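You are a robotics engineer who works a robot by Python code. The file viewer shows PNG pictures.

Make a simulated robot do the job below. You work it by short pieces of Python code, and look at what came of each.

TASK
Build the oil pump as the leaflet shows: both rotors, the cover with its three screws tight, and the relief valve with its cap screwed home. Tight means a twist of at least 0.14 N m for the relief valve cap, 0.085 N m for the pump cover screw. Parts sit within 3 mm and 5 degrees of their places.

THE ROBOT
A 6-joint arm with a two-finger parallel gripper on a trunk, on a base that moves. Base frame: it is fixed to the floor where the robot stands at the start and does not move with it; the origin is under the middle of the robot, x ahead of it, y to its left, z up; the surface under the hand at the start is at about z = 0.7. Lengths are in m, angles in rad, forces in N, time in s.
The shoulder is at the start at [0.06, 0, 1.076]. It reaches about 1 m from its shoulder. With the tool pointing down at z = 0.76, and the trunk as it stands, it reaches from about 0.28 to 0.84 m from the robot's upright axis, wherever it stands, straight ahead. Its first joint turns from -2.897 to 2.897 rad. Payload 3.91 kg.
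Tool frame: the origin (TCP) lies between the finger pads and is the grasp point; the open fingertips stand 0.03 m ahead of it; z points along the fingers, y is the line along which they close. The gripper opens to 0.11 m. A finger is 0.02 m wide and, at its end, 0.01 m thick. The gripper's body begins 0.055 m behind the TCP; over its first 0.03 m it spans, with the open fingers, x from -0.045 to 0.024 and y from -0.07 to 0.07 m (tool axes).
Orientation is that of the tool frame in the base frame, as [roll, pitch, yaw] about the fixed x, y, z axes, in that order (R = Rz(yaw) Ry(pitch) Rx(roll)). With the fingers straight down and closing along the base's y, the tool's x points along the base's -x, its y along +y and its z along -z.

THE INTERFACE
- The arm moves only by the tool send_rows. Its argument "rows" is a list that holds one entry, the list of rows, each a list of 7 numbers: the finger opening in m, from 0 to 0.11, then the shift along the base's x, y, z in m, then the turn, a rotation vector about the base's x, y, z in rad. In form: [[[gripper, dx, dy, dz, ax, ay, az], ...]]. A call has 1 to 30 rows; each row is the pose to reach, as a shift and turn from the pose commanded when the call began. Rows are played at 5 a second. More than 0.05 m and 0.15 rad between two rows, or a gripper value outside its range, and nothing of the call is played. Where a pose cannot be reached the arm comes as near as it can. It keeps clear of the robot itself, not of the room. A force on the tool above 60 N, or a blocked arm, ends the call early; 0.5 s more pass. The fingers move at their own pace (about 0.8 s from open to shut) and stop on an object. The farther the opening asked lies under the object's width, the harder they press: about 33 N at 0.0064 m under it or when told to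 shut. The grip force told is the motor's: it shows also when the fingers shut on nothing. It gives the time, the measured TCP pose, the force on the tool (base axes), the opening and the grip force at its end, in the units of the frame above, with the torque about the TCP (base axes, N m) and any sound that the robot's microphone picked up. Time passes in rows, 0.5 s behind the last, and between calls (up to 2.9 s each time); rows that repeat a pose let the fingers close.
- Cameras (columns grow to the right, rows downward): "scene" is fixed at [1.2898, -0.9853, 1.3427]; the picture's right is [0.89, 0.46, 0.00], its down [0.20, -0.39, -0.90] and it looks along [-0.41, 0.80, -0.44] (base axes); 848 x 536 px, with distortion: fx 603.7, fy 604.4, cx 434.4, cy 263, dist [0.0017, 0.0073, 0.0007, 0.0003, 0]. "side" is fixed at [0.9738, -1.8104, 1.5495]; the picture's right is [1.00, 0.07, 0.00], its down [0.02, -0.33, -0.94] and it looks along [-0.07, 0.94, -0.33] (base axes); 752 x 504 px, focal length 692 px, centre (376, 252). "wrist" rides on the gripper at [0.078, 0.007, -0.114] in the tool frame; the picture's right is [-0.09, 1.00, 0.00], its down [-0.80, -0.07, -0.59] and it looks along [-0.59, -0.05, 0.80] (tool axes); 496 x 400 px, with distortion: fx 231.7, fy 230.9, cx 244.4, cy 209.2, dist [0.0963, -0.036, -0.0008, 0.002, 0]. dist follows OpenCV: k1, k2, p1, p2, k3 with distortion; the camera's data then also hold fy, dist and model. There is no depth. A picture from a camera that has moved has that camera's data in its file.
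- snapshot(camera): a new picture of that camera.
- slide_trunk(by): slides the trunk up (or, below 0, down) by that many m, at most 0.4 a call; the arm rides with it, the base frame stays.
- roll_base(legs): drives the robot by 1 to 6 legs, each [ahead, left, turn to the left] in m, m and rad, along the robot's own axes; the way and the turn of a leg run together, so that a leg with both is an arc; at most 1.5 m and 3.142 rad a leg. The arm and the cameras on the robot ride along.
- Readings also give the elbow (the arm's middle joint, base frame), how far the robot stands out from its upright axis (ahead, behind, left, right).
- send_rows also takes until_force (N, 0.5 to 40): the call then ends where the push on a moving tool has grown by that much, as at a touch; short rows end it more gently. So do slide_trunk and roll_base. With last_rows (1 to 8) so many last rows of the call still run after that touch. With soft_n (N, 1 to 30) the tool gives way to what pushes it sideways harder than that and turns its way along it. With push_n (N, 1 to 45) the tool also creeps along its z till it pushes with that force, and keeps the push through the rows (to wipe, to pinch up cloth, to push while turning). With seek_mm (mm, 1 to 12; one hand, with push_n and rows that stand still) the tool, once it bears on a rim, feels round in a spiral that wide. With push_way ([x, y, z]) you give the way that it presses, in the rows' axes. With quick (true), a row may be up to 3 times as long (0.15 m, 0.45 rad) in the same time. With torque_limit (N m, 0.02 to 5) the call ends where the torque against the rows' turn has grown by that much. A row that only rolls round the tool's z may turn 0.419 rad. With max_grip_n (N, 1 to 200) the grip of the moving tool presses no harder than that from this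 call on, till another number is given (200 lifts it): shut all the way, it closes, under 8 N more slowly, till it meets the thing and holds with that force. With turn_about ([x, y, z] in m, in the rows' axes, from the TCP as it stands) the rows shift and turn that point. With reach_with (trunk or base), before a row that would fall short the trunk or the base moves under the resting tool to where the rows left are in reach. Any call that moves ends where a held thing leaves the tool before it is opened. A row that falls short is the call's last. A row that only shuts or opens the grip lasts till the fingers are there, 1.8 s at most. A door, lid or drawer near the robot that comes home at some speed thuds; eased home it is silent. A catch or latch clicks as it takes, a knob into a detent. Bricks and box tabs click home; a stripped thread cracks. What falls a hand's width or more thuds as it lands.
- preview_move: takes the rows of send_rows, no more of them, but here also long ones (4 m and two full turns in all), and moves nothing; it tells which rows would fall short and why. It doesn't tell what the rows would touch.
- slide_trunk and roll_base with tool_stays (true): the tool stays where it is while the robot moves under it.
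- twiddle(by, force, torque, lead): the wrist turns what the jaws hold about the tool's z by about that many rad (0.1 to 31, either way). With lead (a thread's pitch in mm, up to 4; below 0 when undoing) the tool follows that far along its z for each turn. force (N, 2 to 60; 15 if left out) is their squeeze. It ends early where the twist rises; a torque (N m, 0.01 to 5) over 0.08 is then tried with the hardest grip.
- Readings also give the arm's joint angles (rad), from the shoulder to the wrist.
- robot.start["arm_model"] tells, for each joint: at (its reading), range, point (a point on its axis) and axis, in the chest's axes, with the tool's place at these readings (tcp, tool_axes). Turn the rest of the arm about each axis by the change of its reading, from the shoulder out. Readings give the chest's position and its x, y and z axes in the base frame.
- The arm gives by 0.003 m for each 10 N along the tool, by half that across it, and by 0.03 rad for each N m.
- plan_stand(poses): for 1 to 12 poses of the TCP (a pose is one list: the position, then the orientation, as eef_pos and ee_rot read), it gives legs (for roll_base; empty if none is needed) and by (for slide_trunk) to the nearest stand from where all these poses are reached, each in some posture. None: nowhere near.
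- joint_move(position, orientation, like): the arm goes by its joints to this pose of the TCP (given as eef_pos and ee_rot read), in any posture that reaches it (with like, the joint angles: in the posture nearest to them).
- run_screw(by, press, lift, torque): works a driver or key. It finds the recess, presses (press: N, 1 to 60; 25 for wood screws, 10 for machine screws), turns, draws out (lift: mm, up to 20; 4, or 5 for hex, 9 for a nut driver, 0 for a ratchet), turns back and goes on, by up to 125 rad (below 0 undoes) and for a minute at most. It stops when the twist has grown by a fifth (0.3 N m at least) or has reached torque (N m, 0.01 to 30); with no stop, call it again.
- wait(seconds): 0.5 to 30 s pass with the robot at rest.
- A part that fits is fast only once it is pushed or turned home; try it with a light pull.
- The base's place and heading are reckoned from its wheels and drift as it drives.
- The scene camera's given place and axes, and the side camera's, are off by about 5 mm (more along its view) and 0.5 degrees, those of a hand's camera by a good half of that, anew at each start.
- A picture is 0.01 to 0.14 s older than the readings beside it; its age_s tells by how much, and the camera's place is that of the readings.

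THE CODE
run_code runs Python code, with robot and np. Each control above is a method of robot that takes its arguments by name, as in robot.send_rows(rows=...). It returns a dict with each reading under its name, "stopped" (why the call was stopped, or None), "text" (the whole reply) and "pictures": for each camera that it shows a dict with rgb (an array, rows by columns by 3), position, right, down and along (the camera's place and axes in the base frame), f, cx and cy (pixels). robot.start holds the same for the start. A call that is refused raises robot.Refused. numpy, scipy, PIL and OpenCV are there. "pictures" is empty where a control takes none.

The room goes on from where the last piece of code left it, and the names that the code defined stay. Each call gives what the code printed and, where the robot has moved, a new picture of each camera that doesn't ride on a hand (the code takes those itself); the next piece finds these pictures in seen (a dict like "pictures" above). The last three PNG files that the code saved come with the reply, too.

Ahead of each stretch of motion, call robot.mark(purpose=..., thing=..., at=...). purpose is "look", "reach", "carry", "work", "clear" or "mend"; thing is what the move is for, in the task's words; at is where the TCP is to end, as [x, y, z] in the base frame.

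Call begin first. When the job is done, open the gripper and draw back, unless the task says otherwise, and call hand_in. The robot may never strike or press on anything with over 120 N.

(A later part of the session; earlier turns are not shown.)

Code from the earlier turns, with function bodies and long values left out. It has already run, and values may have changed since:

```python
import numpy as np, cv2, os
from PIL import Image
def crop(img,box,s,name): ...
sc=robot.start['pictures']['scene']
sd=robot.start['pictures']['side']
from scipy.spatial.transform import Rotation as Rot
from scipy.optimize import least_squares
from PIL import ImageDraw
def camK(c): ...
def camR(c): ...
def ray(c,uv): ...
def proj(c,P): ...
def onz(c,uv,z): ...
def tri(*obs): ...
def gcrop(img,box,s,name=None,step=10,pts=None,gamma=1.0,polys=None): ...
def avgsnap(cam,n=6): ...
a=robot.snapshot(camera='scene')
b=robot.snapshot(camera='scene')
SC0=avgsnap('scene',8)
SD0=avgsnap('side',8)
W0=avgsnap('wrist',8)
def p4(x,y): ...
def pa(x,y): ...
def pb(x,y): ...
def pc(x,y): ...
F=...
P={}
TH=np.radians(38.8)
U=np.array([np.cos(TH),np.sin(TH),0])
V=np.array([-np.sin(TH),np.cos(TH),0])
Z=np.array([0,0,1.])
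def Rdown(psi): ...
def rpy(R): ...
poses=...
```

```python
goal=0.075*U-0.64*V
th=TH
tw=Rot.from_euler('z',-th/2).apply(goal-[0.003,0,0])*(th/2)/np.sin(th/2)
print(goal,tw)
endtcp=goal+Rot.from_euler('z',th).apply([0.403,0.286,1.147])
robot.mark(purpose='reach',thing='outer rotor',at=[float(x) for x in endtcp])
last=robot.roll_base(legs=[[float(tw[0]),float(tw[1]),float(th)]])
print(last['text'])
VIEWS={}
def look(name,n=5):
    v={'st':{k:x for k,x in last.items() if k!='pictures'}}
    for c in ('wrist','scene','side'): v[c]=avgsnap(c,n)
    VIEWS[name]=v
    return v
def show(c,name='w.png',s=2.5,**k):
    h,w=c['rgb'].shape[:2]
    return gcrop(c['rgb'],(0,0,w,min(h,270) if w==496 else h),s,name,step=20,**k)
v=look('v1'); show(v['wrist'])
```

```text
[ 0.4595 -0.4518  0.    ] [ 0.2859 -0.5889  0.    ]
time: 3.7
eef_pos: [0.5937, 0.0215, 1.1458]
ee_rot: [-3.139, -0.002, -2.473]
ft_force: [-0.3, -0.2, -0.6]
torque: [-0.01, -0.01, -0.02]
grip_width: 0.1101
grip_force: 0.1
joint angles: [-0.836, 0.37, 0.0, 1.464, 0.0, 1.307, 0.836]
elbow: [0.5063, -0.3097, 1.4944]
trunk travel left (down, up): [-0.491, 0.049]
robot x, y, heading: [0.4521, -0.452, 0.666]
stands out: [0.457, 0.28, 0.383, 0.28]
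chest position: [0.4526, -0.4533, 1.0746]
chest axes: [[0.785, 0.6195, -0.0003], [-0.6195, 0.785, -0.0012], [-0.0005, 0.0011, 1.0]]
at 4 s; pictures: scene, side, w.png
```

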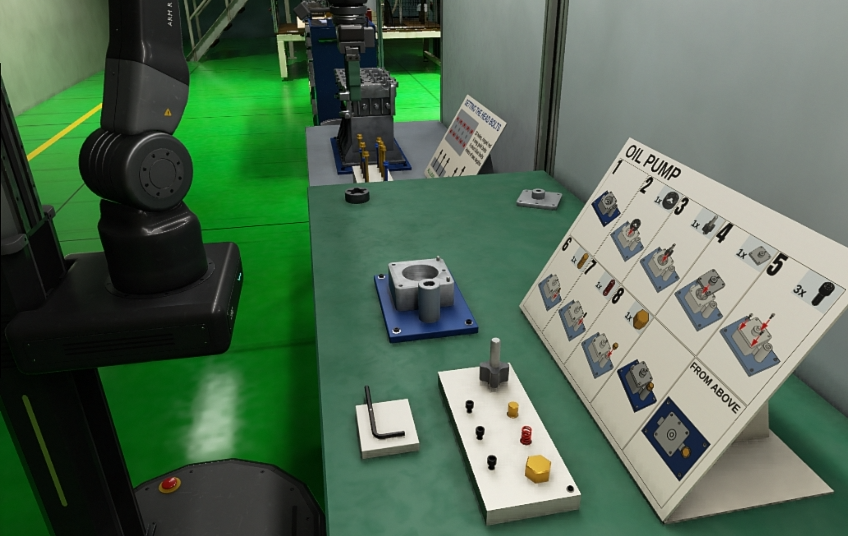

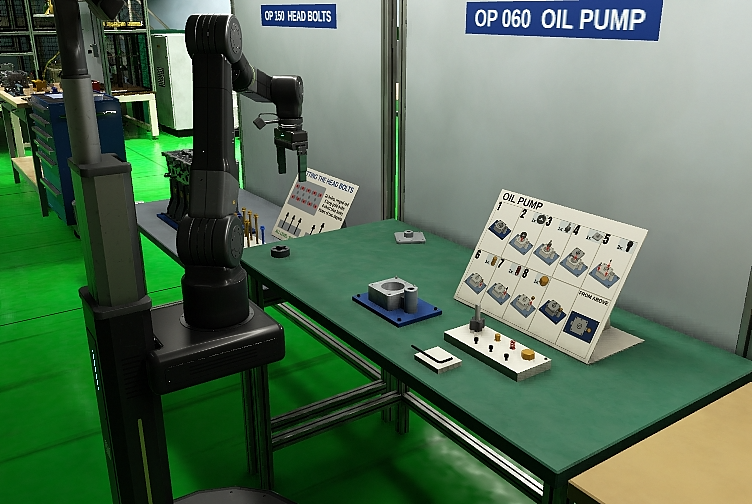

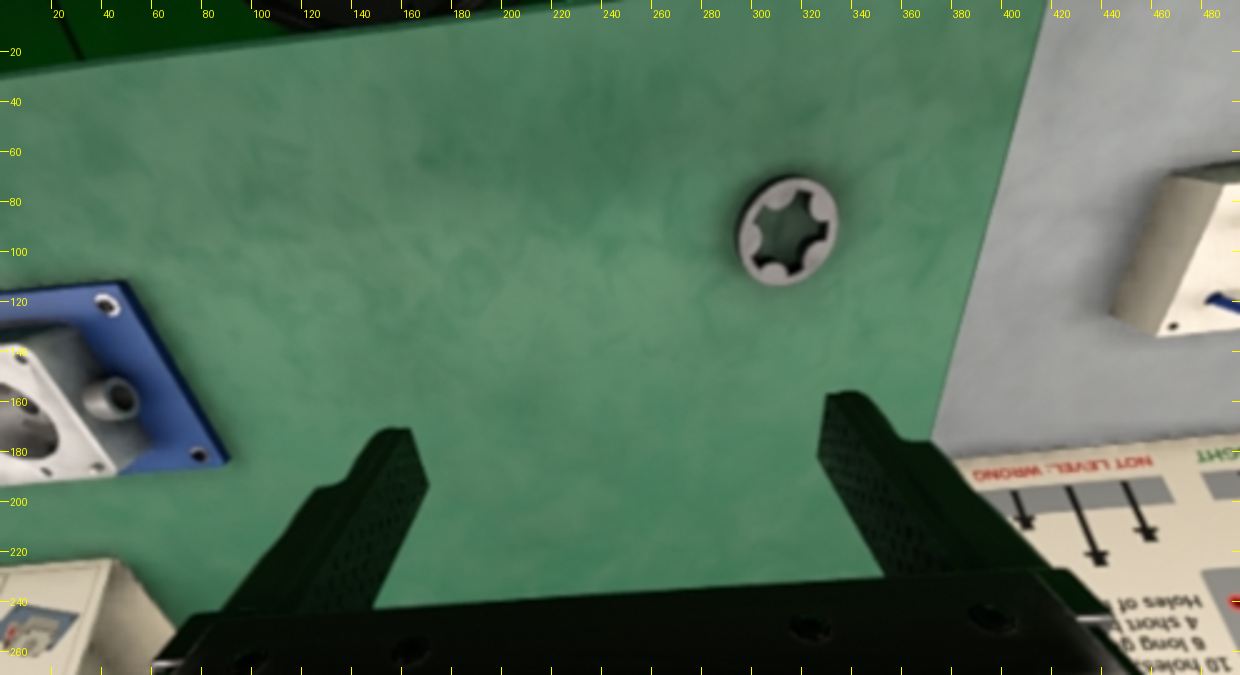

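```python
from scipy.ndimage import map_coordinates, gaussian_filter
def pose(st): return np.array(st['eef_pos'],float), Rot.from_euler('xyz',st['ee_rot']).as_matrix()
for st,c in ((robot.start,W0),(last,v['wrist'])):
    p,R=pose(st); print(R.T@(c['position']-p), (camR(c)@R).round(4).tolist())
print(repr(last['eef_pos']),repr(last['ee_rot']),v['wrist']['position'].tolist())
def ortho(c,ctr,half,res=0.0001,name=None,gamma=1.0,polys=None,pts=None,tick=0.01):
    # top view on plane z=ctr[2]; picture up = U, left = V
    n=int(2*half/res); g=(np.arange(n)-n/2+.5)*res
    X=np.array(ctr)[None,None]-g[:,None,None]*U-g[None,:,None]*V
    uv=fproj(c,X.reshape(-1,3)).reshape(n,n,2).astype(np.float32)
    a=cv2.remap(c['rgb'].astype(np.float32),uv[...,0],uv[...,1],cv2.INTER_CUBIC)
    a=(255*(np.clip(a,0,255)/255)**gamma).astype(np.uint8)
    im=Image.fromarray(a); d=ImageDraw.Draw(im)
    f=lambda q:(n/2-((q-ctr)@V)/res,n/2-((q-ctr)@U)/res)
    m=int(half/tick)
    for i in range(-m,m+1):
        t=n/2-i*tick/res
        d.line([(t,0),(t,8)],fill=(255,255,0));d.text((t+2,8),str(round(i*tick*1000)),fill=(255,255,0))
        d.line([(0,t),(8,t)],fill=(255,255,0));d.text((10,t-5),str(round(i*tick*1000)),fill=(255,255,0))
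    for pl in polys or []: d.line([f(q) for q in pl],fill=(255,0,255))
    for q in (pts if pts is not None else []):
        x,y=f(q); d.line([(x-5,y),(x+5,y)],fill=(255,0,255));d.line([(x,y-5),(x,y+5)],fill=(255,0,255))
    if name: im.save(name)
    return im
def fproj(c,Pn):
    K,D=camK(c); X=(np.asarray(Pn,float)-c['position'])@camR(c).T
    x=X[...,0]/X[...,2];y=X[...,1]/X[...,2];r2=x*x+y*y
    k=1+D[0]*r2+D[1]*r2**2+D[4]*r2**3
    xd=x*k+2*D[2]*x*y+D[3]*(r2+2*x*x); yd=y*k+D[2]*(r2+2*y*y)+2*D[3]*x*y
    return np.stack([K[0,0]*xd+K[0,2],K[1,1]*yd+K[1,2]],-1)
def circ(c,r,a0=0,a1=360,n=73):
    a=np.radians(np.linspace(a0,a1,n)); return np.array(c)+r*(np.cos(a)[:,None]*U+np.sin(a)[:,None]*V)
w=v['wrist']; p,R=pose(last)
tips=np.array([[sx*.01,sy*.055,.03] for sx in(1,-1) for sy in (1,-1)])
print(fproj(w,p+tips@R.T))
pol=[fproj(w,p+np.array([[.01,s*.055,-.04],[.01,s*.055,.03],[-.01,s*.055,.03],[-.01,s*.055,-.04]])@R.T) for s in(1,-1)]
gcrop(w['rgb'],(120,140,380,250),5,'a.png',gamma=.45,polys=pol)
o=onz(w,(314.8,92),0.902); print(o)
ortho(w,o,0.04,name='b.png',polys=[circ(o,.025)])
print(tri((w,(314.8,92)),(sc,F['outer'][0])),tri((w,(314.8,92)),(sd,F['outer'][1])))
pol=[fproj(v['side'],p+np.array([[.01,s*.055,-.04],[.01,s*.055,.03],[-.01,s*.055,.03],[-.01,s*.055,-.04]])@R.T) for s in(1,-1)]
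i1=gcrop(v['side']['rgb'],(260,120,320,195),9,gamma=.5,polys=pol)
pol=[fproj(v['scene'],p+np.array([[.01,s*.055,-.04],[.01,s*.055,.03],[-.01,s*.055,.03],[-.01,s*.055,-.04]])@R.T) for s in(1,-1)]
i2=gcrop(v['scene']['rgb'],(325,45,385,120),9,gamma=.5,polys=pol)
def hcat(ims,name):
    W=sum(i.width for i in ims);H=max(i.height for i in ims);o=Image.new('RGB',(W,H));x=0
    for i in ims:o.paste(i,(x,0));x+=i.width
    o.save(name)
hcat([i1,i2],'c.png')
```

```text
[ 0.0775  0.0064 -0.1146] [[-0.0893, 0.996, -0.0005], [-0.8015, -0.0722, -0.5936], [-0.5912, -0.0526, 0.8048]]
[ 0.0779  0.0058 -0.1153] [[-0.0885, 0.9961, -0.0007], [-0.8004, -0.0715, -0.5952], [-0.5929, -0.0521, 0.8036]]
[0.5937, 0.0215, 1.1458] [-3.139, -0.002, -2.473] [0.529, -0.0219, 1.2612]
[[328.4421 154.9362]
 [164.5116 168.6553]
 [324.5892 181.5626]
 [172.7111 193.2737]]
[0.5306 0.0934 0.902 ]
(array([0.5306, 0.0996, 0.8826]), [array([ 0.01, -0.14]), array([ 0.08, -0.02])]) (array([0.5381, 0.0991, 0.8908]), [array([-2.68,  5.86]), array([-2.6 ,  0.35])])
at 4 s; pictures: a.png, b.png, c.png
```

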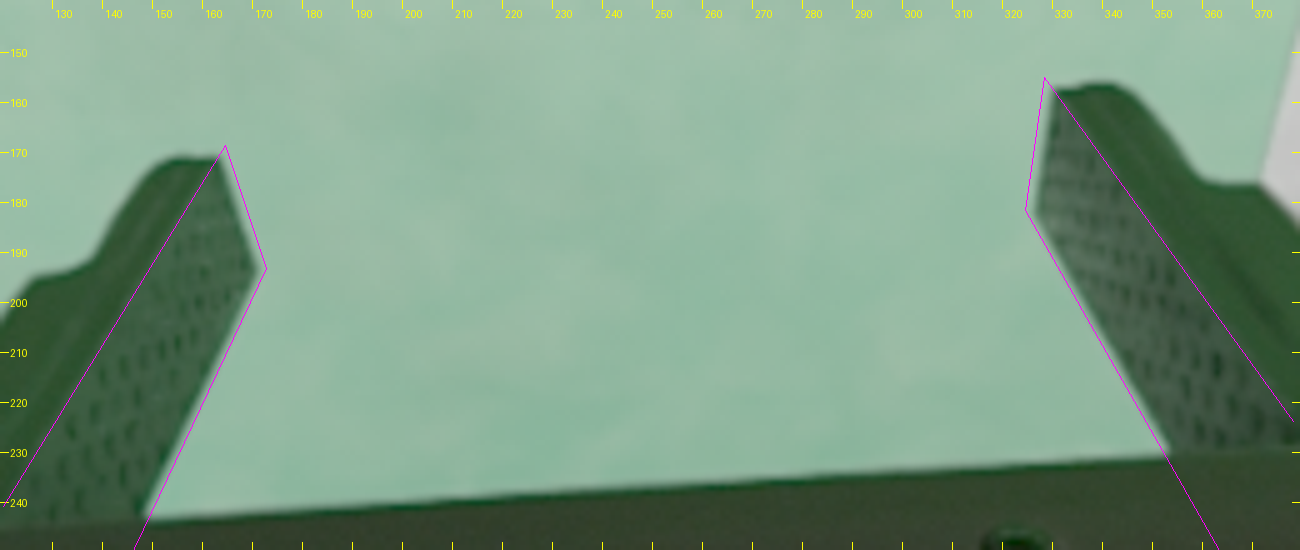

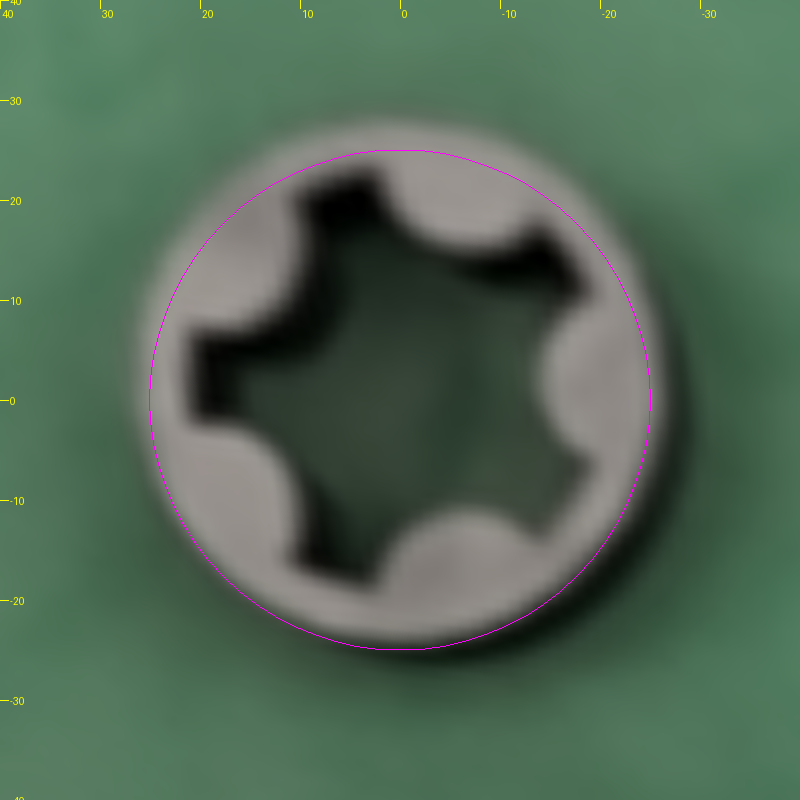

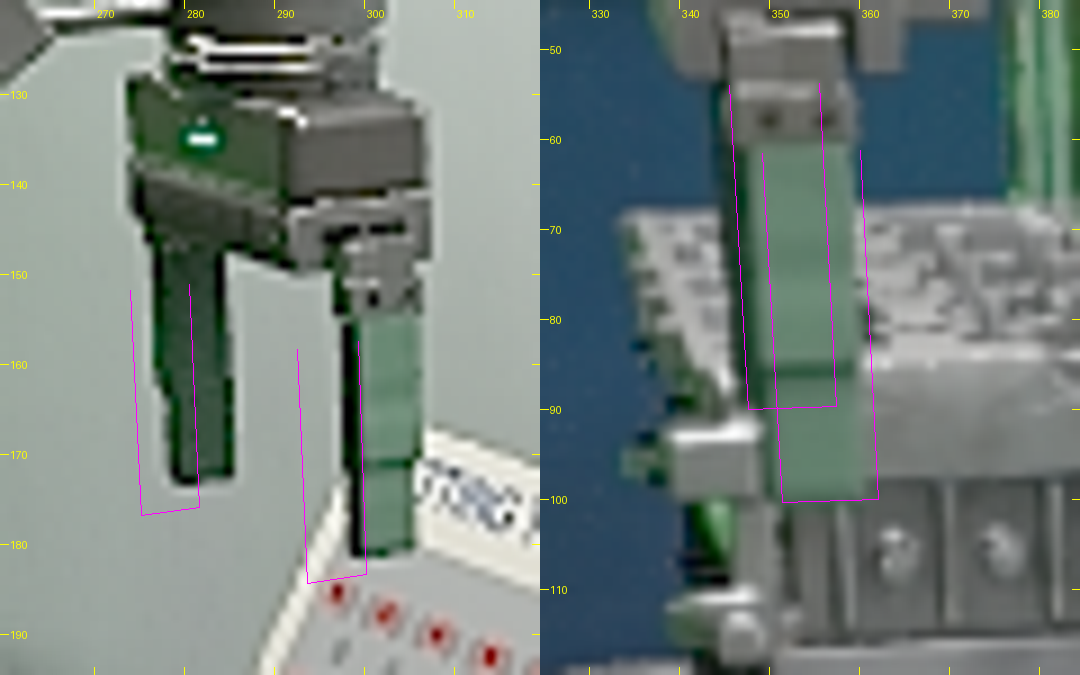

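```python
from scipy.spatial.transform import Slerp
HE_t=np.array([0.0777,0.0063,-0.1147]); HE_R=camR(W0)@pose(robot.start)[1]   # given (nominal) hand-eye
LOG=[]
def toolpose(c=None):
    if c is None: c=robot.snapshot(camera='wrist')['pictures']['wrist']
    R=camR(c).T@HE_R
    return np.array(c['position'])-R@HE_t, R
GRIP=0.11
def mkrows(p0,R0,wps,R1=None,g=None,vmax=0.22,wmax=0.62,blend=0.05,rspan=(0,1),gspan=(0,1),nmin=2,hold=0):
    g0=GRIP; g1=g0 if g is None else g
    pts=[np.array(p0,float)]+[np.array(q,float) for q in wps]
    path=[pts[0]]
    for i in range(1,len(pts)-1):
        a,b,c=pts[i-1],pts[i],pts[i+1]; la=np.linalg.norm(a-b); lc=np.linalg.norm(c-b)
        ra=min(blend,la*.5); rc=min(blend,lc*.5)
        A=b+(a-b)/la*ra; C=b+(c-b)/lc*rc
        for t in np.linspace(0,1,15): path.append((1-t)**2*A+2*t*(1-t)*b+t*t*C)
    path.append(pts[-1]); path=np.array(path)
    s=np.r_[0,np.cumsum(np.linalg.norm(np.diff(path,axis=0),axis=1)+1e-12)]; L=s[-1]
    rv=np.zeros(3) if R1 is None else Rot.from_matrix(R1@R0.T).as_rotvec()
    ang=np.linalg.norm(rv)
    T=max(L/vmax,ang/(rspan[1]-rspan[0])/wmax)
    ta=min(0.6,max(T,0.2)); n=max(nmin,int(np.ceil((T+ta)*5)))
    tt=np.linspace(0,n/5,n*20+1); vel=np.minimum(1,np.minimum(tt,n/5-tt)/ta); fr=np.r_[0,np.cumsum((vel[1:]+vel[:-1])/2)]; fr=(fr/fr[-1])[20::20]
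    rows=[]
    for f in fr:
        q=np.array([np.interp(f*L,s,path[:,k]) for k in range(3)])-p0
        fa=np.clip((f-rspan[0])/(rspan[1]-rspan[0]),0,1); fg=np.clip((f-gspan[0])/(gspan[1]-gspan[0]),0,1)
        rows.append([float(x) for x in [g0+(g1-g0)*fg,*q,*(rv*fa)]])
    return rows+[rows[-1]]*hold
def yawof(R): return np.arctan2(-R[1,0],-R[0,0])
def uvz(p): return np.array([p@U,p@V,p[2]])
def xyz(q): return q[0]*U+q[1]*V+q[2]*Z
def report(r):
    global last
    last=r; c=robot.snapshot(camera='wrist')['pictures']['wrist']; p,R=toolpose(c)
    LOG.append(({k:x for k,x in r.items() if k!='pictures'},{k:x for k,x in c.items() if k!='rgb'}))
    extra=[l for l in r['text'].split('\n') if l.split(':')[0] not in ('time','eef_pos','ee_rot','ft_force','torque','grip_width','grip_force','joint angles','elbow','trunk travel left (down, up)','robot x, y, heading','stands out','chest position','chest axes')]
    print('t',r['time'],'uvz',uvz(p),'read-cam',((np.array(r['eef_pos'])-p)*1e3).round(1),'yaw',round(np.degrees(yawof(R)-TH),2),'tilt',np.degrees(uvz(R[:,2])[:2]).round(2),'F',uvz(np.array(r['ft_force'])).round(1),'T',uvz(np.array(r['torque'])).round(3),'g',r['grip_width'],r['grip_force'],'q',r['joint angles'],'| stop:',r['stopped'],extra)
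    return r
def send(rows,**kw):
    global GRIP
    r=robot.send_rows(rows=[rows],**kw); GRIP=rows[-1][0]
    return report(r)
def go(wps,R1=None,g=None,kw={},preview=False,**k):
    p0,R0=toolpose()
    if np.ndim(wps)==1: wps=[wps]
    rows=mkrows(p0,R0,wps,R1,g,**k)
    if preview: print(len(rows),robot.preview_move(rows=[rows])['text']); return
    return send(rows,**kw)
def mark(p,t,a): robot.mark(purpose=p,thing=t,at=[float(x) for x in a])
mark('reach','outer rotor',[0.531,0.096,0.915])
go([0.5306,0.096,0.975],Rdown(TH),g=0.075)
v=look('v2'); show(v['wrist'])
print(uvz(np.array([0.5306,0.096,0.975])))
```

```text
t 6.4 uvz [ 0.4746 -0.2593  0.974 ] read-cam [0.2 0.5 1.1] yaw -0.11 tilt [-0.09  0.25] F [ 0.  -0.3 -0.3] T [-0.017 -0.037 -0.02 ] g 0.0761 0.0 q [-0.965, 0.717, 0.0, 1.477, 0.007, 0.944, 0.955] | stop: None ["joints allow a turn about the tool's z of: [1.92, -3.84]"]
[ 0.4737 -0.2577  0.975 ]
at 6 s; pictures: scene, side, w.png
```

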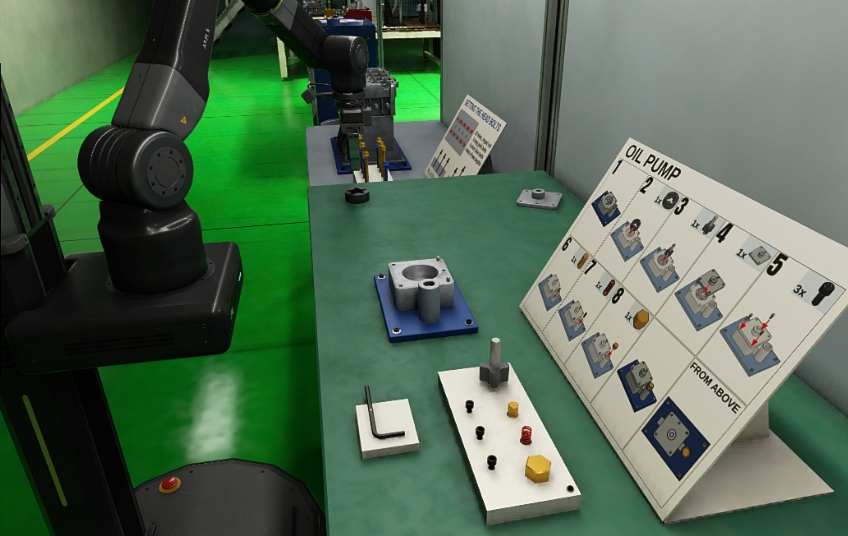

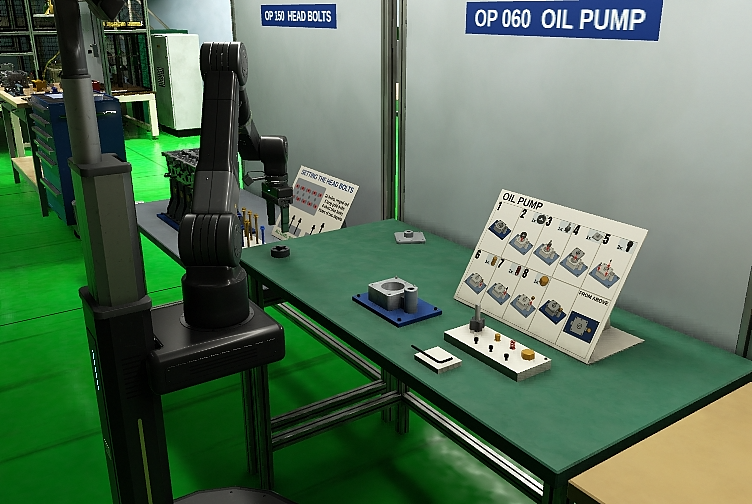

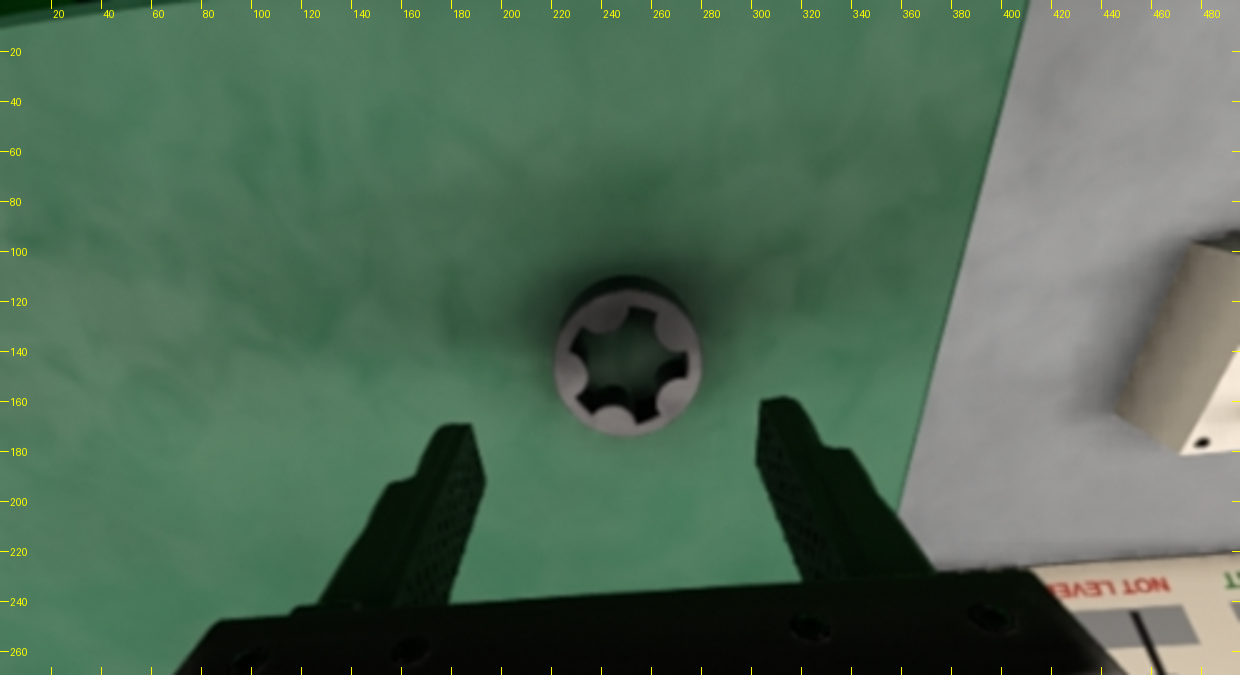

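```python
def lin(img): return (np.clip(img,0,255)/255.)**2.2
def edges(c,pts3,rng=2.5,chan=None,sign=0,minstr=4.0,skip=1):
    """sub-pixel edge points near the projected curve; returns px points, normals, strength, index"""
    uv=fproj(c,pts3); t=np.gradient(uv,axis=0); t/=np.linalg.norm(t,axis=1)[:,None]; nrm=np.c_[t[:,1],-t[:,0]]
    img=c['rgb'].astype(np.float32)
    s=np.arange(-rng-1,rng+1.01,0.125)
    G=(uv[:,None,:]+s[None,:,None]*nrm[:,None,:])
    if '_sp' not in c:
        from scipy.ndimage import spline_filter
        c['_sp']=[spline_filter(img[...,k].astype(float),3) for k in range(3)]
    prof=np.stack([map_coordinates(c['_sp'][k],[G[...,1],G[...,0]],order=3,prefilter=False,mode='mirror') for k in range(3)],-1)
    from scipy.ndimage import gaussian_filter1d
    d=gaussian_filter1d(prof,3,axis=1,order=1)*8
    if chan is None: m=np.linalg.norm(d,axis=2)/np.sqrt(3)
    else:
        m=d@np.array(chan,float); m=np.abs(m) if sign==0 else m*sign
    out=[]
    for i in range(len(uv)):
        j=8+np.argmax(m[i,8:-8])
        if j==8 or j==len(s)-9 or m[i,j]<minstr: continue
        a,b,cc=m[i,j-1:j+2]; off=s[j]+0.125*0.5*(a-cc)/(a-2*b+cc)
        out.append([*(uv[i]+off*nrm[i]),*nrm[i],m[i,j],i,off])
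    return np.array(out).reshape(-1,7)
def fitcirc(c,ctr,r,arcs=((0,360),),fixr=False,it=3,rng=3,**k):
    ctr=np.array(ctr,float)
    for i in range(it):
        E=np.vstack([edges(c,circ(ctr,r,a0,a1,max(5,int((a1-a0)/5))),rng=rng if i==0 else min(rng,1.5),**k) for a0,a1 in arcs])
        Q=onz(c,E[:,:2],ctr[2])
        f=lambda x:(np.linalg.norm(Q[:,:2]-x[:2],axis=1)-(r if fixr else x[2]))*1e3
        s=least_squares(f,[ctr[0],ctr[1],r],loss='cauchy',f_scale=0.2,x_scale=1e-3); ctr[:2]=s.x[:2]; r=r if fixr else s.x[2]
    return ctr,r,E,np.median(np.abs(s.fun))
w1=VIEWS['v1']['wrist'];w2=VIEWS['v2']['wrist']
c1,r1,E1,e1=fitcirc(w1,onz(w1,(314.8,93),.9),.0265,chan=(1,-.5,.5))
c2,r2,E2,e2=fitcirc(w2,onz(w2,(250.5,144.5),.9),.026,chan=(1,-.5,.5))
print(uvz(c1),r1,e1,uvz(c2),r2,e2)
o,e=tri((w1,fproj(w1,c1)),(w2,fproj(w2,c2))); print(uvz(o),e)
for w_,r_ in((w1,r1),(w2,r2)): print(r_*(w_['position'][2]-o[2])/(w_['position'][2]-.9))
ortho(w2,c2,0.04,name='b.png',polys=[circ(c2,r2)],gamma=.6)
p,R=toolpose(w2)
def fingerpol(c,p,R,g,zt=.03): return [fproj(c,p+np.array([[.01,s*g/2,-.04],[.01,s*g/2,zt],[-.01,s*g/2,zt],[-.01,s*g/2,-.04]])@R.T) for s in(1,-1)]
i1=gcrop(v['side']['rgb'],(250,190,310,265),9,gamma=.5,polys=fingerpol(v['side'],p,R,.076))
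i2=gcrop(v['scene']['rgb'],(325,135,385,210),9,gamma=.5,polys=fingerpol(v['scene'],p,R,.076))
hcat([i1,i2],'c.png')
gcrop(w2['rgb'],(140,95,350,245),6,'a.png',gamma=.5,polys=fingerpol(w2,p,R,.0761)+[fproj(w2,circ(o,.026)),fproj(w2,circ(o-.02*Z,.026,90,270))])
```

```text
[ 0.4744 -0.2592  0.9   ] 0.026193345020856268 0.11050021083673645 [ 0.469  -0.2542  0.9   ] 0.026759362446417165 0.2335385048455232
[ 0.4786 -0.2539  0.8767] [array([-0.3 , -0.49]), array([0.52, 0.73])]
0.02788451316213784
0.03006296178748222
at 6 s; pictures: b.png, c.png, a.png
```

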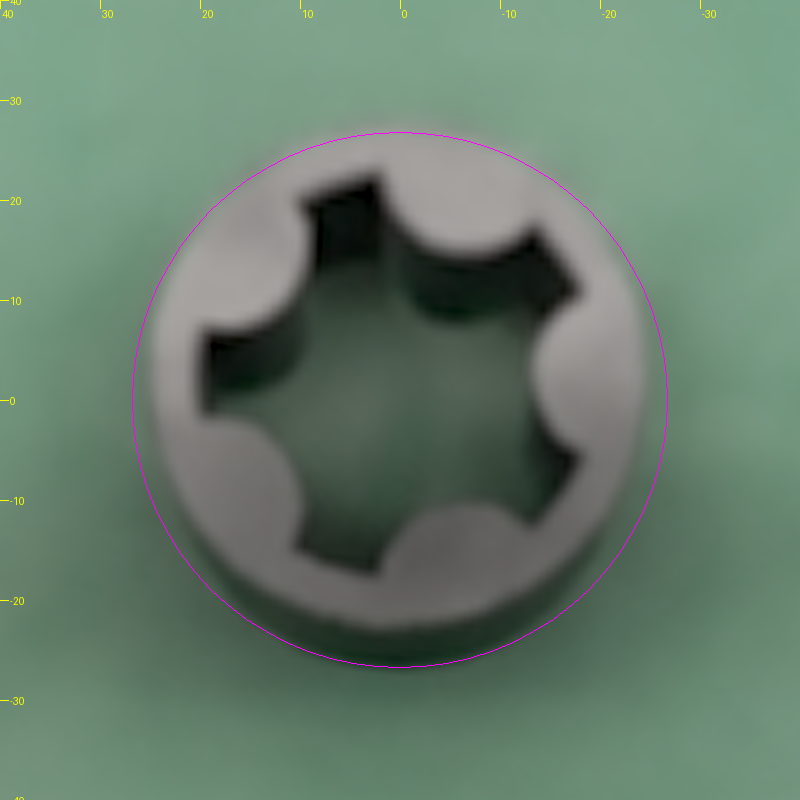

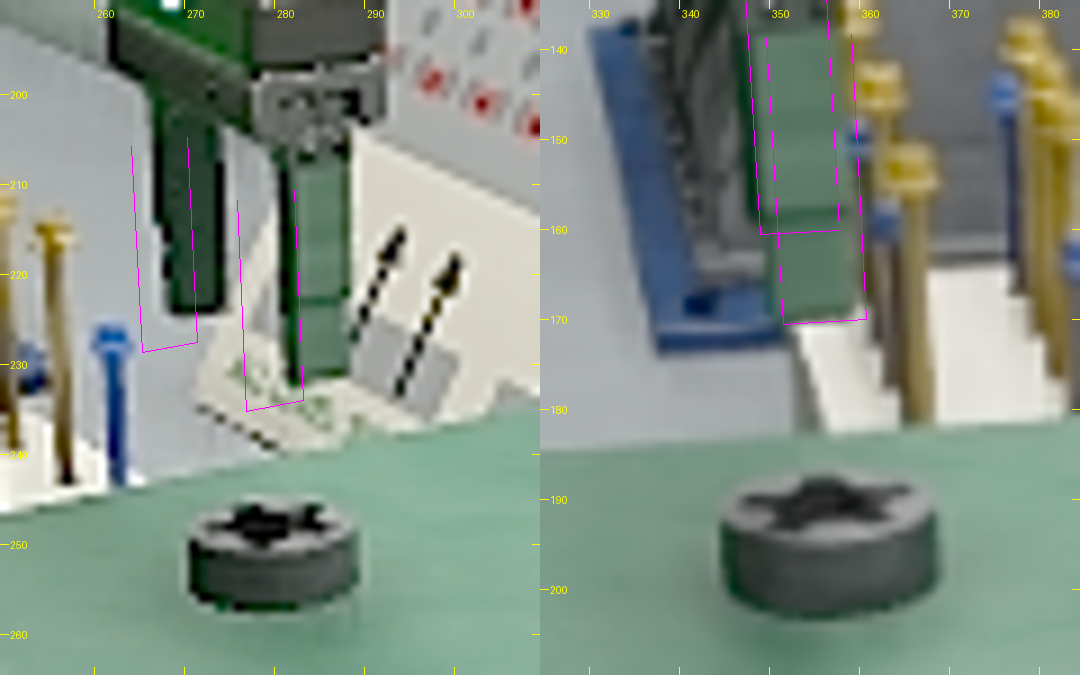

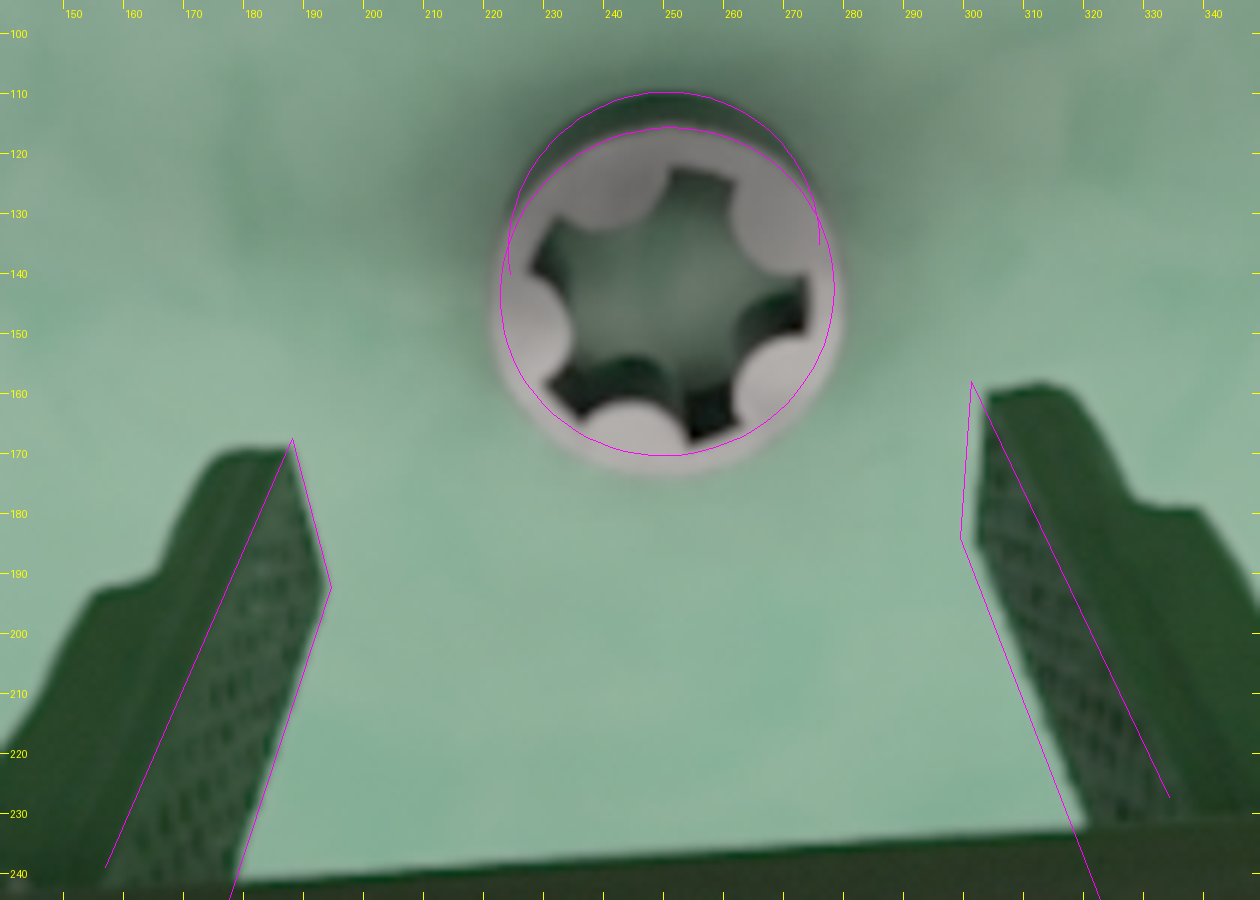

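```python
def fitmodel(model,x0,free=None,it=4,rng=3,fs=0.3,verbose=True,scale=None):
    """model(x)-> list of (cam, pts3, edge kwargs)"""
    x=np.array(x0,float); free=list(range(len(x))) if free is None else list(free)
    for i in range(it):
        cur=model(x); Es=[edges(c,p,rng=max(1.25,rng*0.6**i),**k) for c,p,k in cur]
        def f(y):
            xx=x.copy(); xx[free]=y
            return np.concatenate([((fproj(c,p[E[:,5].astype(int)])-E[:,:2])*E[:,2:4]).sum(1) for (c,p,k),E in zip(model(xx),Es)])
        s=least_squares(f,x[free],loss='cauchy',f_scale=fs if i>0 else 1.0,x_scale='jac'); x[free]=s.x
    if verbose:
        try: sd_=np.sqrt(np.diag(np.linalg.inv(s.jac.T@s.jac)))*0.3
        except Exception: sd_=None
        print('fit',x.round(2),'n',len(s.fun),'med',np.median(np.abs(s.fun)).round(3),'sd',None if sd_ is None else sd_.round(2))
    return x
LUM=(.33,.34,.33)
def dirv(a): return np.cos(np.radians(a))*U+np.sin(np.radians(a))*V
def outer_curves(x):
    c=xyz(x[:3]/1e3); ph,Rl,rho,Rr,Ro=x[3:8]; out=[]
    for k in range(5):
        a=ph+72*k
        out.append(circ(c+Rl/1e3*dirv(a+36),rho/1e3,a+36+180-62,a+36+180+62,17))
        out.append(circ(c,Rr/1e3,a-8,a+8,6))
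    return out
def m_outer(cams): return lambda x:[(c,p,dict(chan=(1,0,0))) for c in cams for p in outer_curves(x)]
xo2=fitmodel(m_outer([w2]),[*(uvz(onz(w2,(250.7,146),.881))*1e3),90,24,9.3,22,27],free=[0,1,3,4,5,6])
xo1=fitmodel(m_outer([w1]),[*(uvz(onz(w1,(314.8,93),.881))*1e3),*xo2[3:]],free=[0,1,3,4,5,6])
xo=fitmodel(m_outer([w1,w2]),xo2,free=range(7))
o=xyz(xo[:3]/1e3)
print(fitcirc(w2,o,.027,chan=(1,-1,0),rng=1.5,minstr=2)[1])
print('scene',uvz(tri((w2,fproj(w2,o)),(sc,(356.6,190.8)))[0]))
gcrop(w2['rgb'],(200,95,300,190),10,'a.png',gamma=.5,polys=[fproj(w2,q) for q in outer_curves(xo)]+[fproj(w2,circ(o,.027)),fproj(w2,circ(o-.02*Z,.027,90,270))])
i1=gcrop(SC0['rgb'],(335,175,380,210),14,gamma=.5,polys=[fproj(sc,circ(o,.027)),fproj(sc,circ(o-.02*Z,.027))])
i2=gcrop(w1['rgb'],(0,105,100,200),6,gamma=.7)
hcat([i1,i2],'b.png')
```

```text
fit [ 478.87 -254.15  881.     89.46   24.62    9.51   22.39   27.  ] n 115 med 0.091 sd [0.05 0.05 0.16 0.26 0.21 0.05]
fit [ 478.53 -254.32  881.     89.65   24.61    9.54   22.4    27.  ] n 115 med 0.089 sd [0.06 0.07 0.24 0.36 0.31 0.08]
fit [ 478.66 -254.22  881.29   89.52   24.71    9.61   22.36   27.  ] n 230 med 0.127 sd [0.1  0.05 0.26 0.14 0.22 0.18 0.06]
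0.02770881040462246
scene [ 0.4767 -0.2543  0.8826]
at 6 s; pictures: a.png, b.png
```

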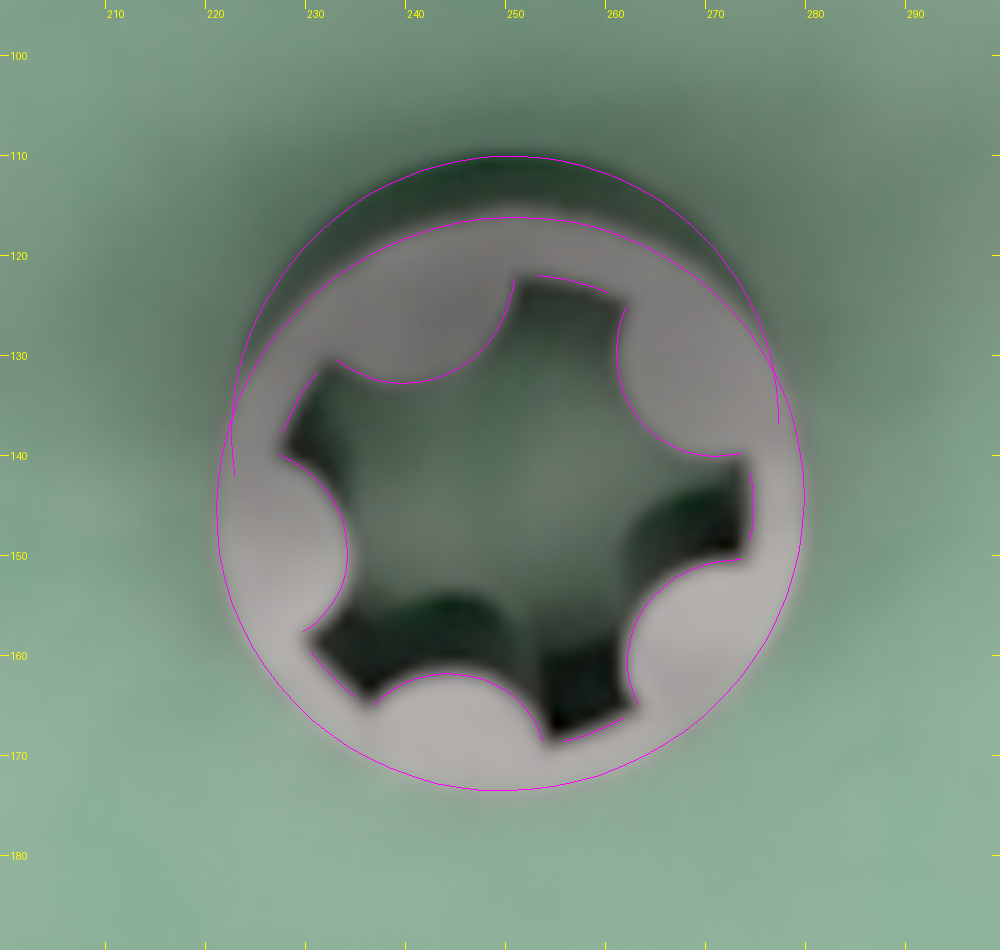

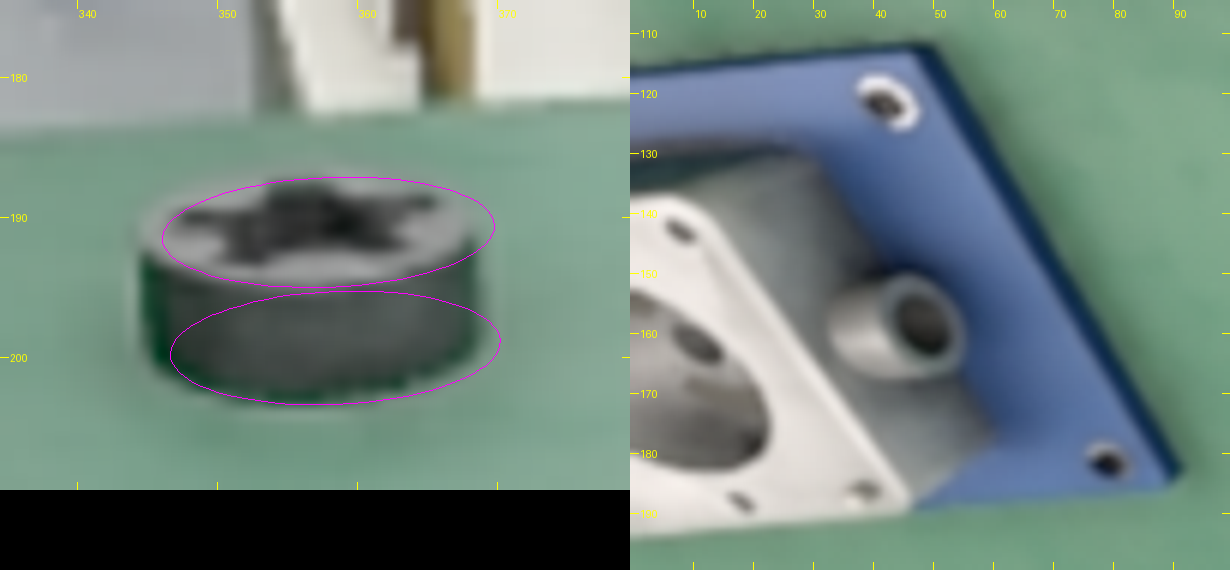

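```python
tgt=xyz([0.4787,-0.2545,0.9025])
mark('reach','outer rotor',tgt)
p0,R0=toolpose()
rows=mkrows(p0,R0,[tgt+0.03*Z,tgt],Rdown(TH),g=0.068,vmax=0.12)
rows+=[[0.0]+rows[-1][1:]]
send(rows)
v=look('v3'); w=v['wrist']; p,R=toolpose(w)
x3=fitmodel(m_outer([w]),xo,free=[0,1,2,3])
gcrop(w['rgb'],(140,95,350,245),6,'a.png',gamma=.5,polys=fingerpol(w,p,R,last['grip_width'])+[fproj(w,q) for q in outer_curves(x3)])
i1=gcrop(v['side']['rgb'],(255,215,305,265),12,gamma=.5)
i2=gcrop(v['scene']['rgb'],(330,160,380,210),12,gamma=.5,polys=fingerpol(v['scene'],p,R,.074))
hcat([i1,i2],'c.png')
```

```text
t 9.0 uvz [ 0.4777 -0.2535  0.9026] read-cam [0.9 0.6 2.2] yaw -0.07 tilt [ 0.11 -0.18] F [-0.2  0.8  0.4] T [-0.019 -0.023  0.03 ] g 0.0554 32.5 q [-0.969, 0.852, 0.0, 1.485, -0.003, 0.803, 0.963] | stop: None ["joints allow a turn about the tool's z of: [1.92, -3.84]"]
fit [ 477.53 -253.04  880.56   89.53   24.71    9.61   22.36   27.  ] n 109 med 0.163 sd [0.17 0.05 0.3  0.14]
at 9 s; pictures: scene, side, a.png, c.png
```

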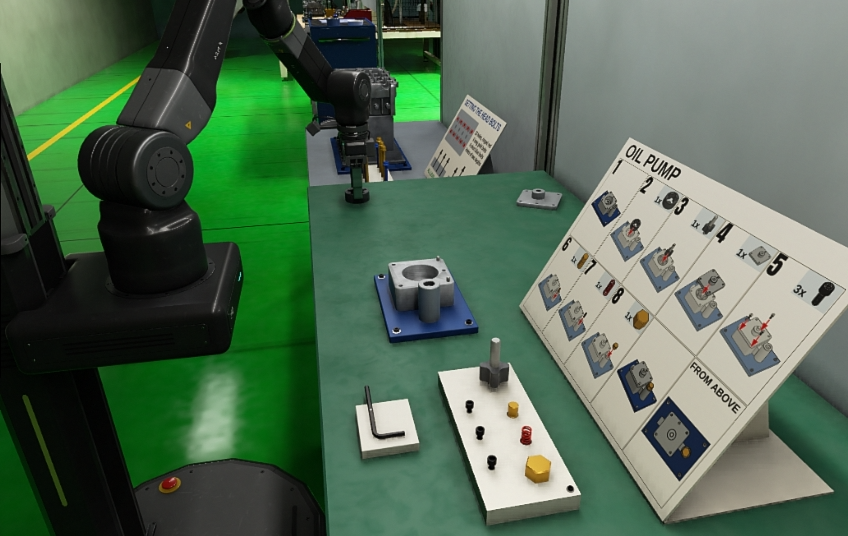

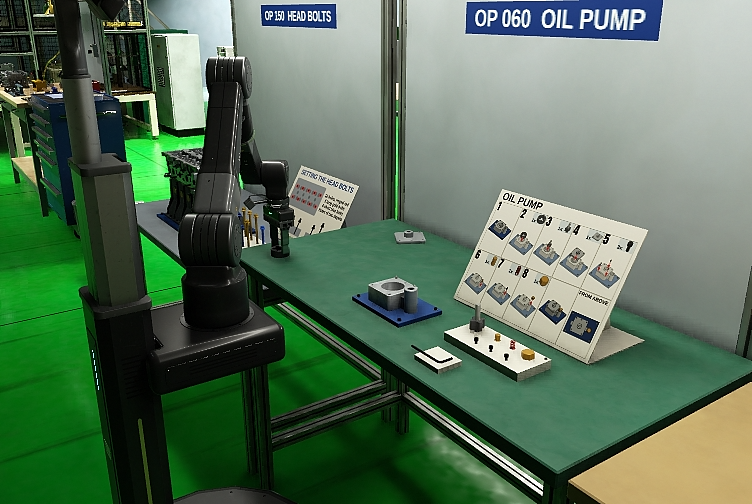

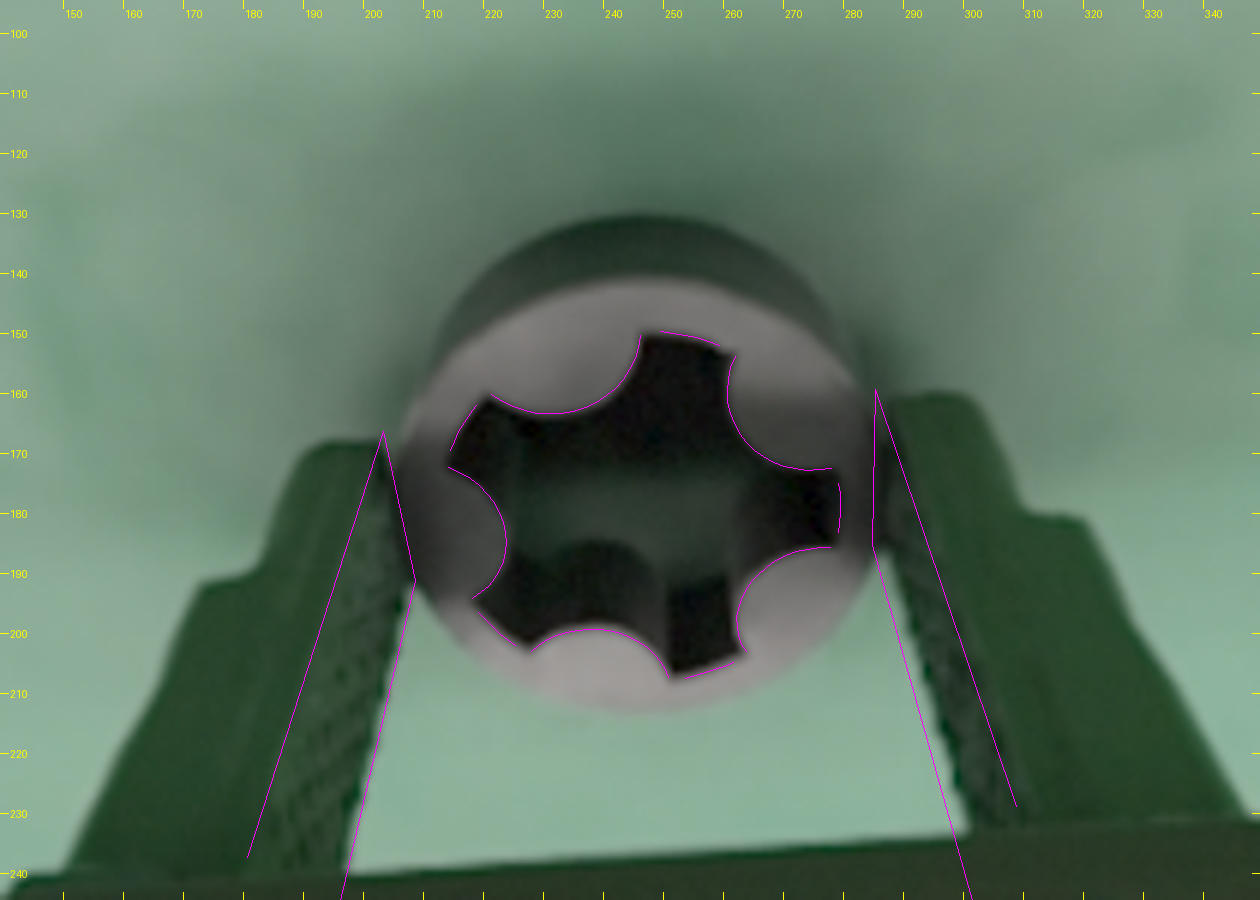

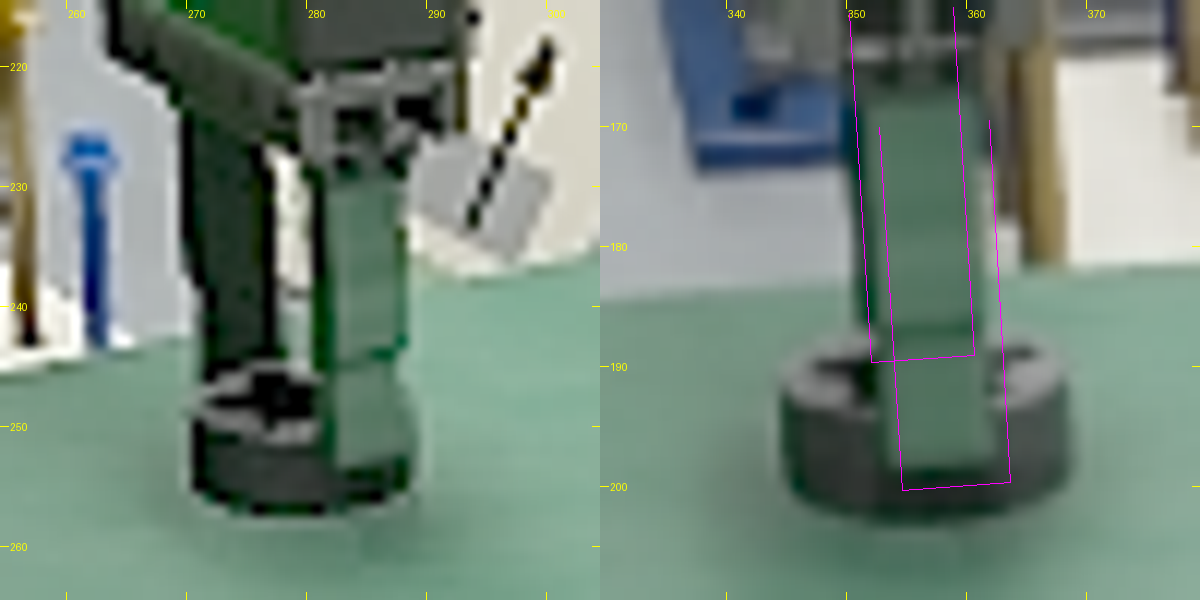

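```python
for n,a,b in [('h1',(7.8,142.8),(393,264.1)),('h3',(17.8,188),(443.2,269.9)),('bolt',(42,121.8),(380.7,274.8))]:
    q,e=tri((w1,a),(sc,b)); print(n,uvz(q),e)
ms=[toolpose(VIEWS[k]['wrist']) for k in('v1','v2','v3')]; es=[pose(VIEWS[k]['st']) for k in('v1','v2','v3')]
T2=np.array([0.5306,0.096,0.975]);T3=tgt
S=[np.zeros(3),T2-ms[0][0]];S.append(S[1]+T3-ms[1][0])
Q=[np.eye(3),Rdown(TH)@ms[0][1].T];Q.append(Rdown(TH)@ms[1][1].T@Q[1])
ps=[];Rs=[]
for i in range(3):
    for m in (ms[i],es[i]):
        ps.append(m[0]-S[i]+S[2]);Rs.append(Q[2]@Q[i].T@m[1])
        print(i,uvz(ps[-1])*1e3,np.degrees(uvz(Rot.from_matrix(Rs[-1]@Rdown(TH).T).as_rotvec())))
for k in('v1','v2','v3'): print({a:VIEWS[k]['st'][a] for a in ('chest position','robot x, y, heading','trunk travel left (down, up)')})
AM=robot.start['arm_model']
def fk(q):
    R=np.eye(3);t=np.zeros(3)
    for qi,a0,pt,ax in zip(q,AM['at'],AM['point'],AM['axis']):
        ax=np.array(ax);n=np.linalg.norm(ax)
        if n==0: continue
        Ri=Rot.from_rotvec(ax/n*(qi-a0)).as_matrix(); pt=np.array(pt)
        t=t+R@(pt-Ri@pt);R=R@Ri
    return R@AM['tcp']+t,R@np.array(AM['tool_axes']).T
Rc=Rot.from_euler('z',0.668).as_matrix()
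for i,k in enumerate(('v1','v2','v3')):
    a,b=fk(VIEWS[k]['st']['joint angles']); print('fk',uvz(Rc@a+[0.4526,-0.4533,1.0746]-S[i]+S[2])*1e3,np.degrees(uvz(Rot.from_matrix(Q[2]@Q[i].T@Rc@b@Rdown(TH).T).as_rotvec())))
```

```text
h1 [ 0.4979 -0.7095  0.9136] [array([-0.47, -1.02]), array([ 0.86, -0.3 ])]
h3 [ 0.5724 -0.7459  0.9138] [array([-0.25, -0.81]), array([ 0.76, -0.41])]
bolt [ 0.4811 -0.673   0.8774] [array([-0.45, -1.  ]), array([ 0.83, -0.24])]
0 [ 477.7786 -252.9032  903.4554] [-0.2533 -0.0948  0.1076]
0 [ 477.746  -252.4205  902.736 ] [-0.2522  0.0217  0.0586]
1 [ 478.7 -254.5  902.5] [0. 0. 0.]
1 [ 479.134  -254.2496  903.5554] [ 0.0676  0.191  -0.0996]
2 [ 477.7054 -253.5297  902.5688] [-0.1837 -0.1089 -0.0715]
2 [ 478.7873 -253.6896  904.8   ] [-0.1486 -0.0572 -0.0915]
{'chest position': [0.4526, -0.4533, 1.0746], 'robot x, y, heading': [0.4521, -0.452, 0.666], 'trunk travel left (down, up)': [-0.491, 0.049]}
{'chest position': [0.4526, -0.4529, 1.0746], 'robot x, y, heading': [0.4521, -0.4521, 0.666], 'trunk travel left (down, up)': [-0.491, 0.049]}
{'chest position': [0.4533, -0.4534, 1.0767], 'robot x, y, heading': [0.4521, -0.452, 0.666], 'trunk travel left (down, up)': [-0.491, 0.049]}
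fk [ 478.0526 -253.2887  904.0735] [-0.0206 -0.1371  0.028 ]
fk [ 477.9422 -255.0867  904.5321] [ 0.1594  0.0298 -0.0783]
fk [ 477.904  -253.2701  905.4384] [ 0.0604 -0.1763 -0.0617]
at 9 s; pictures: none, as the robot has not moved
```

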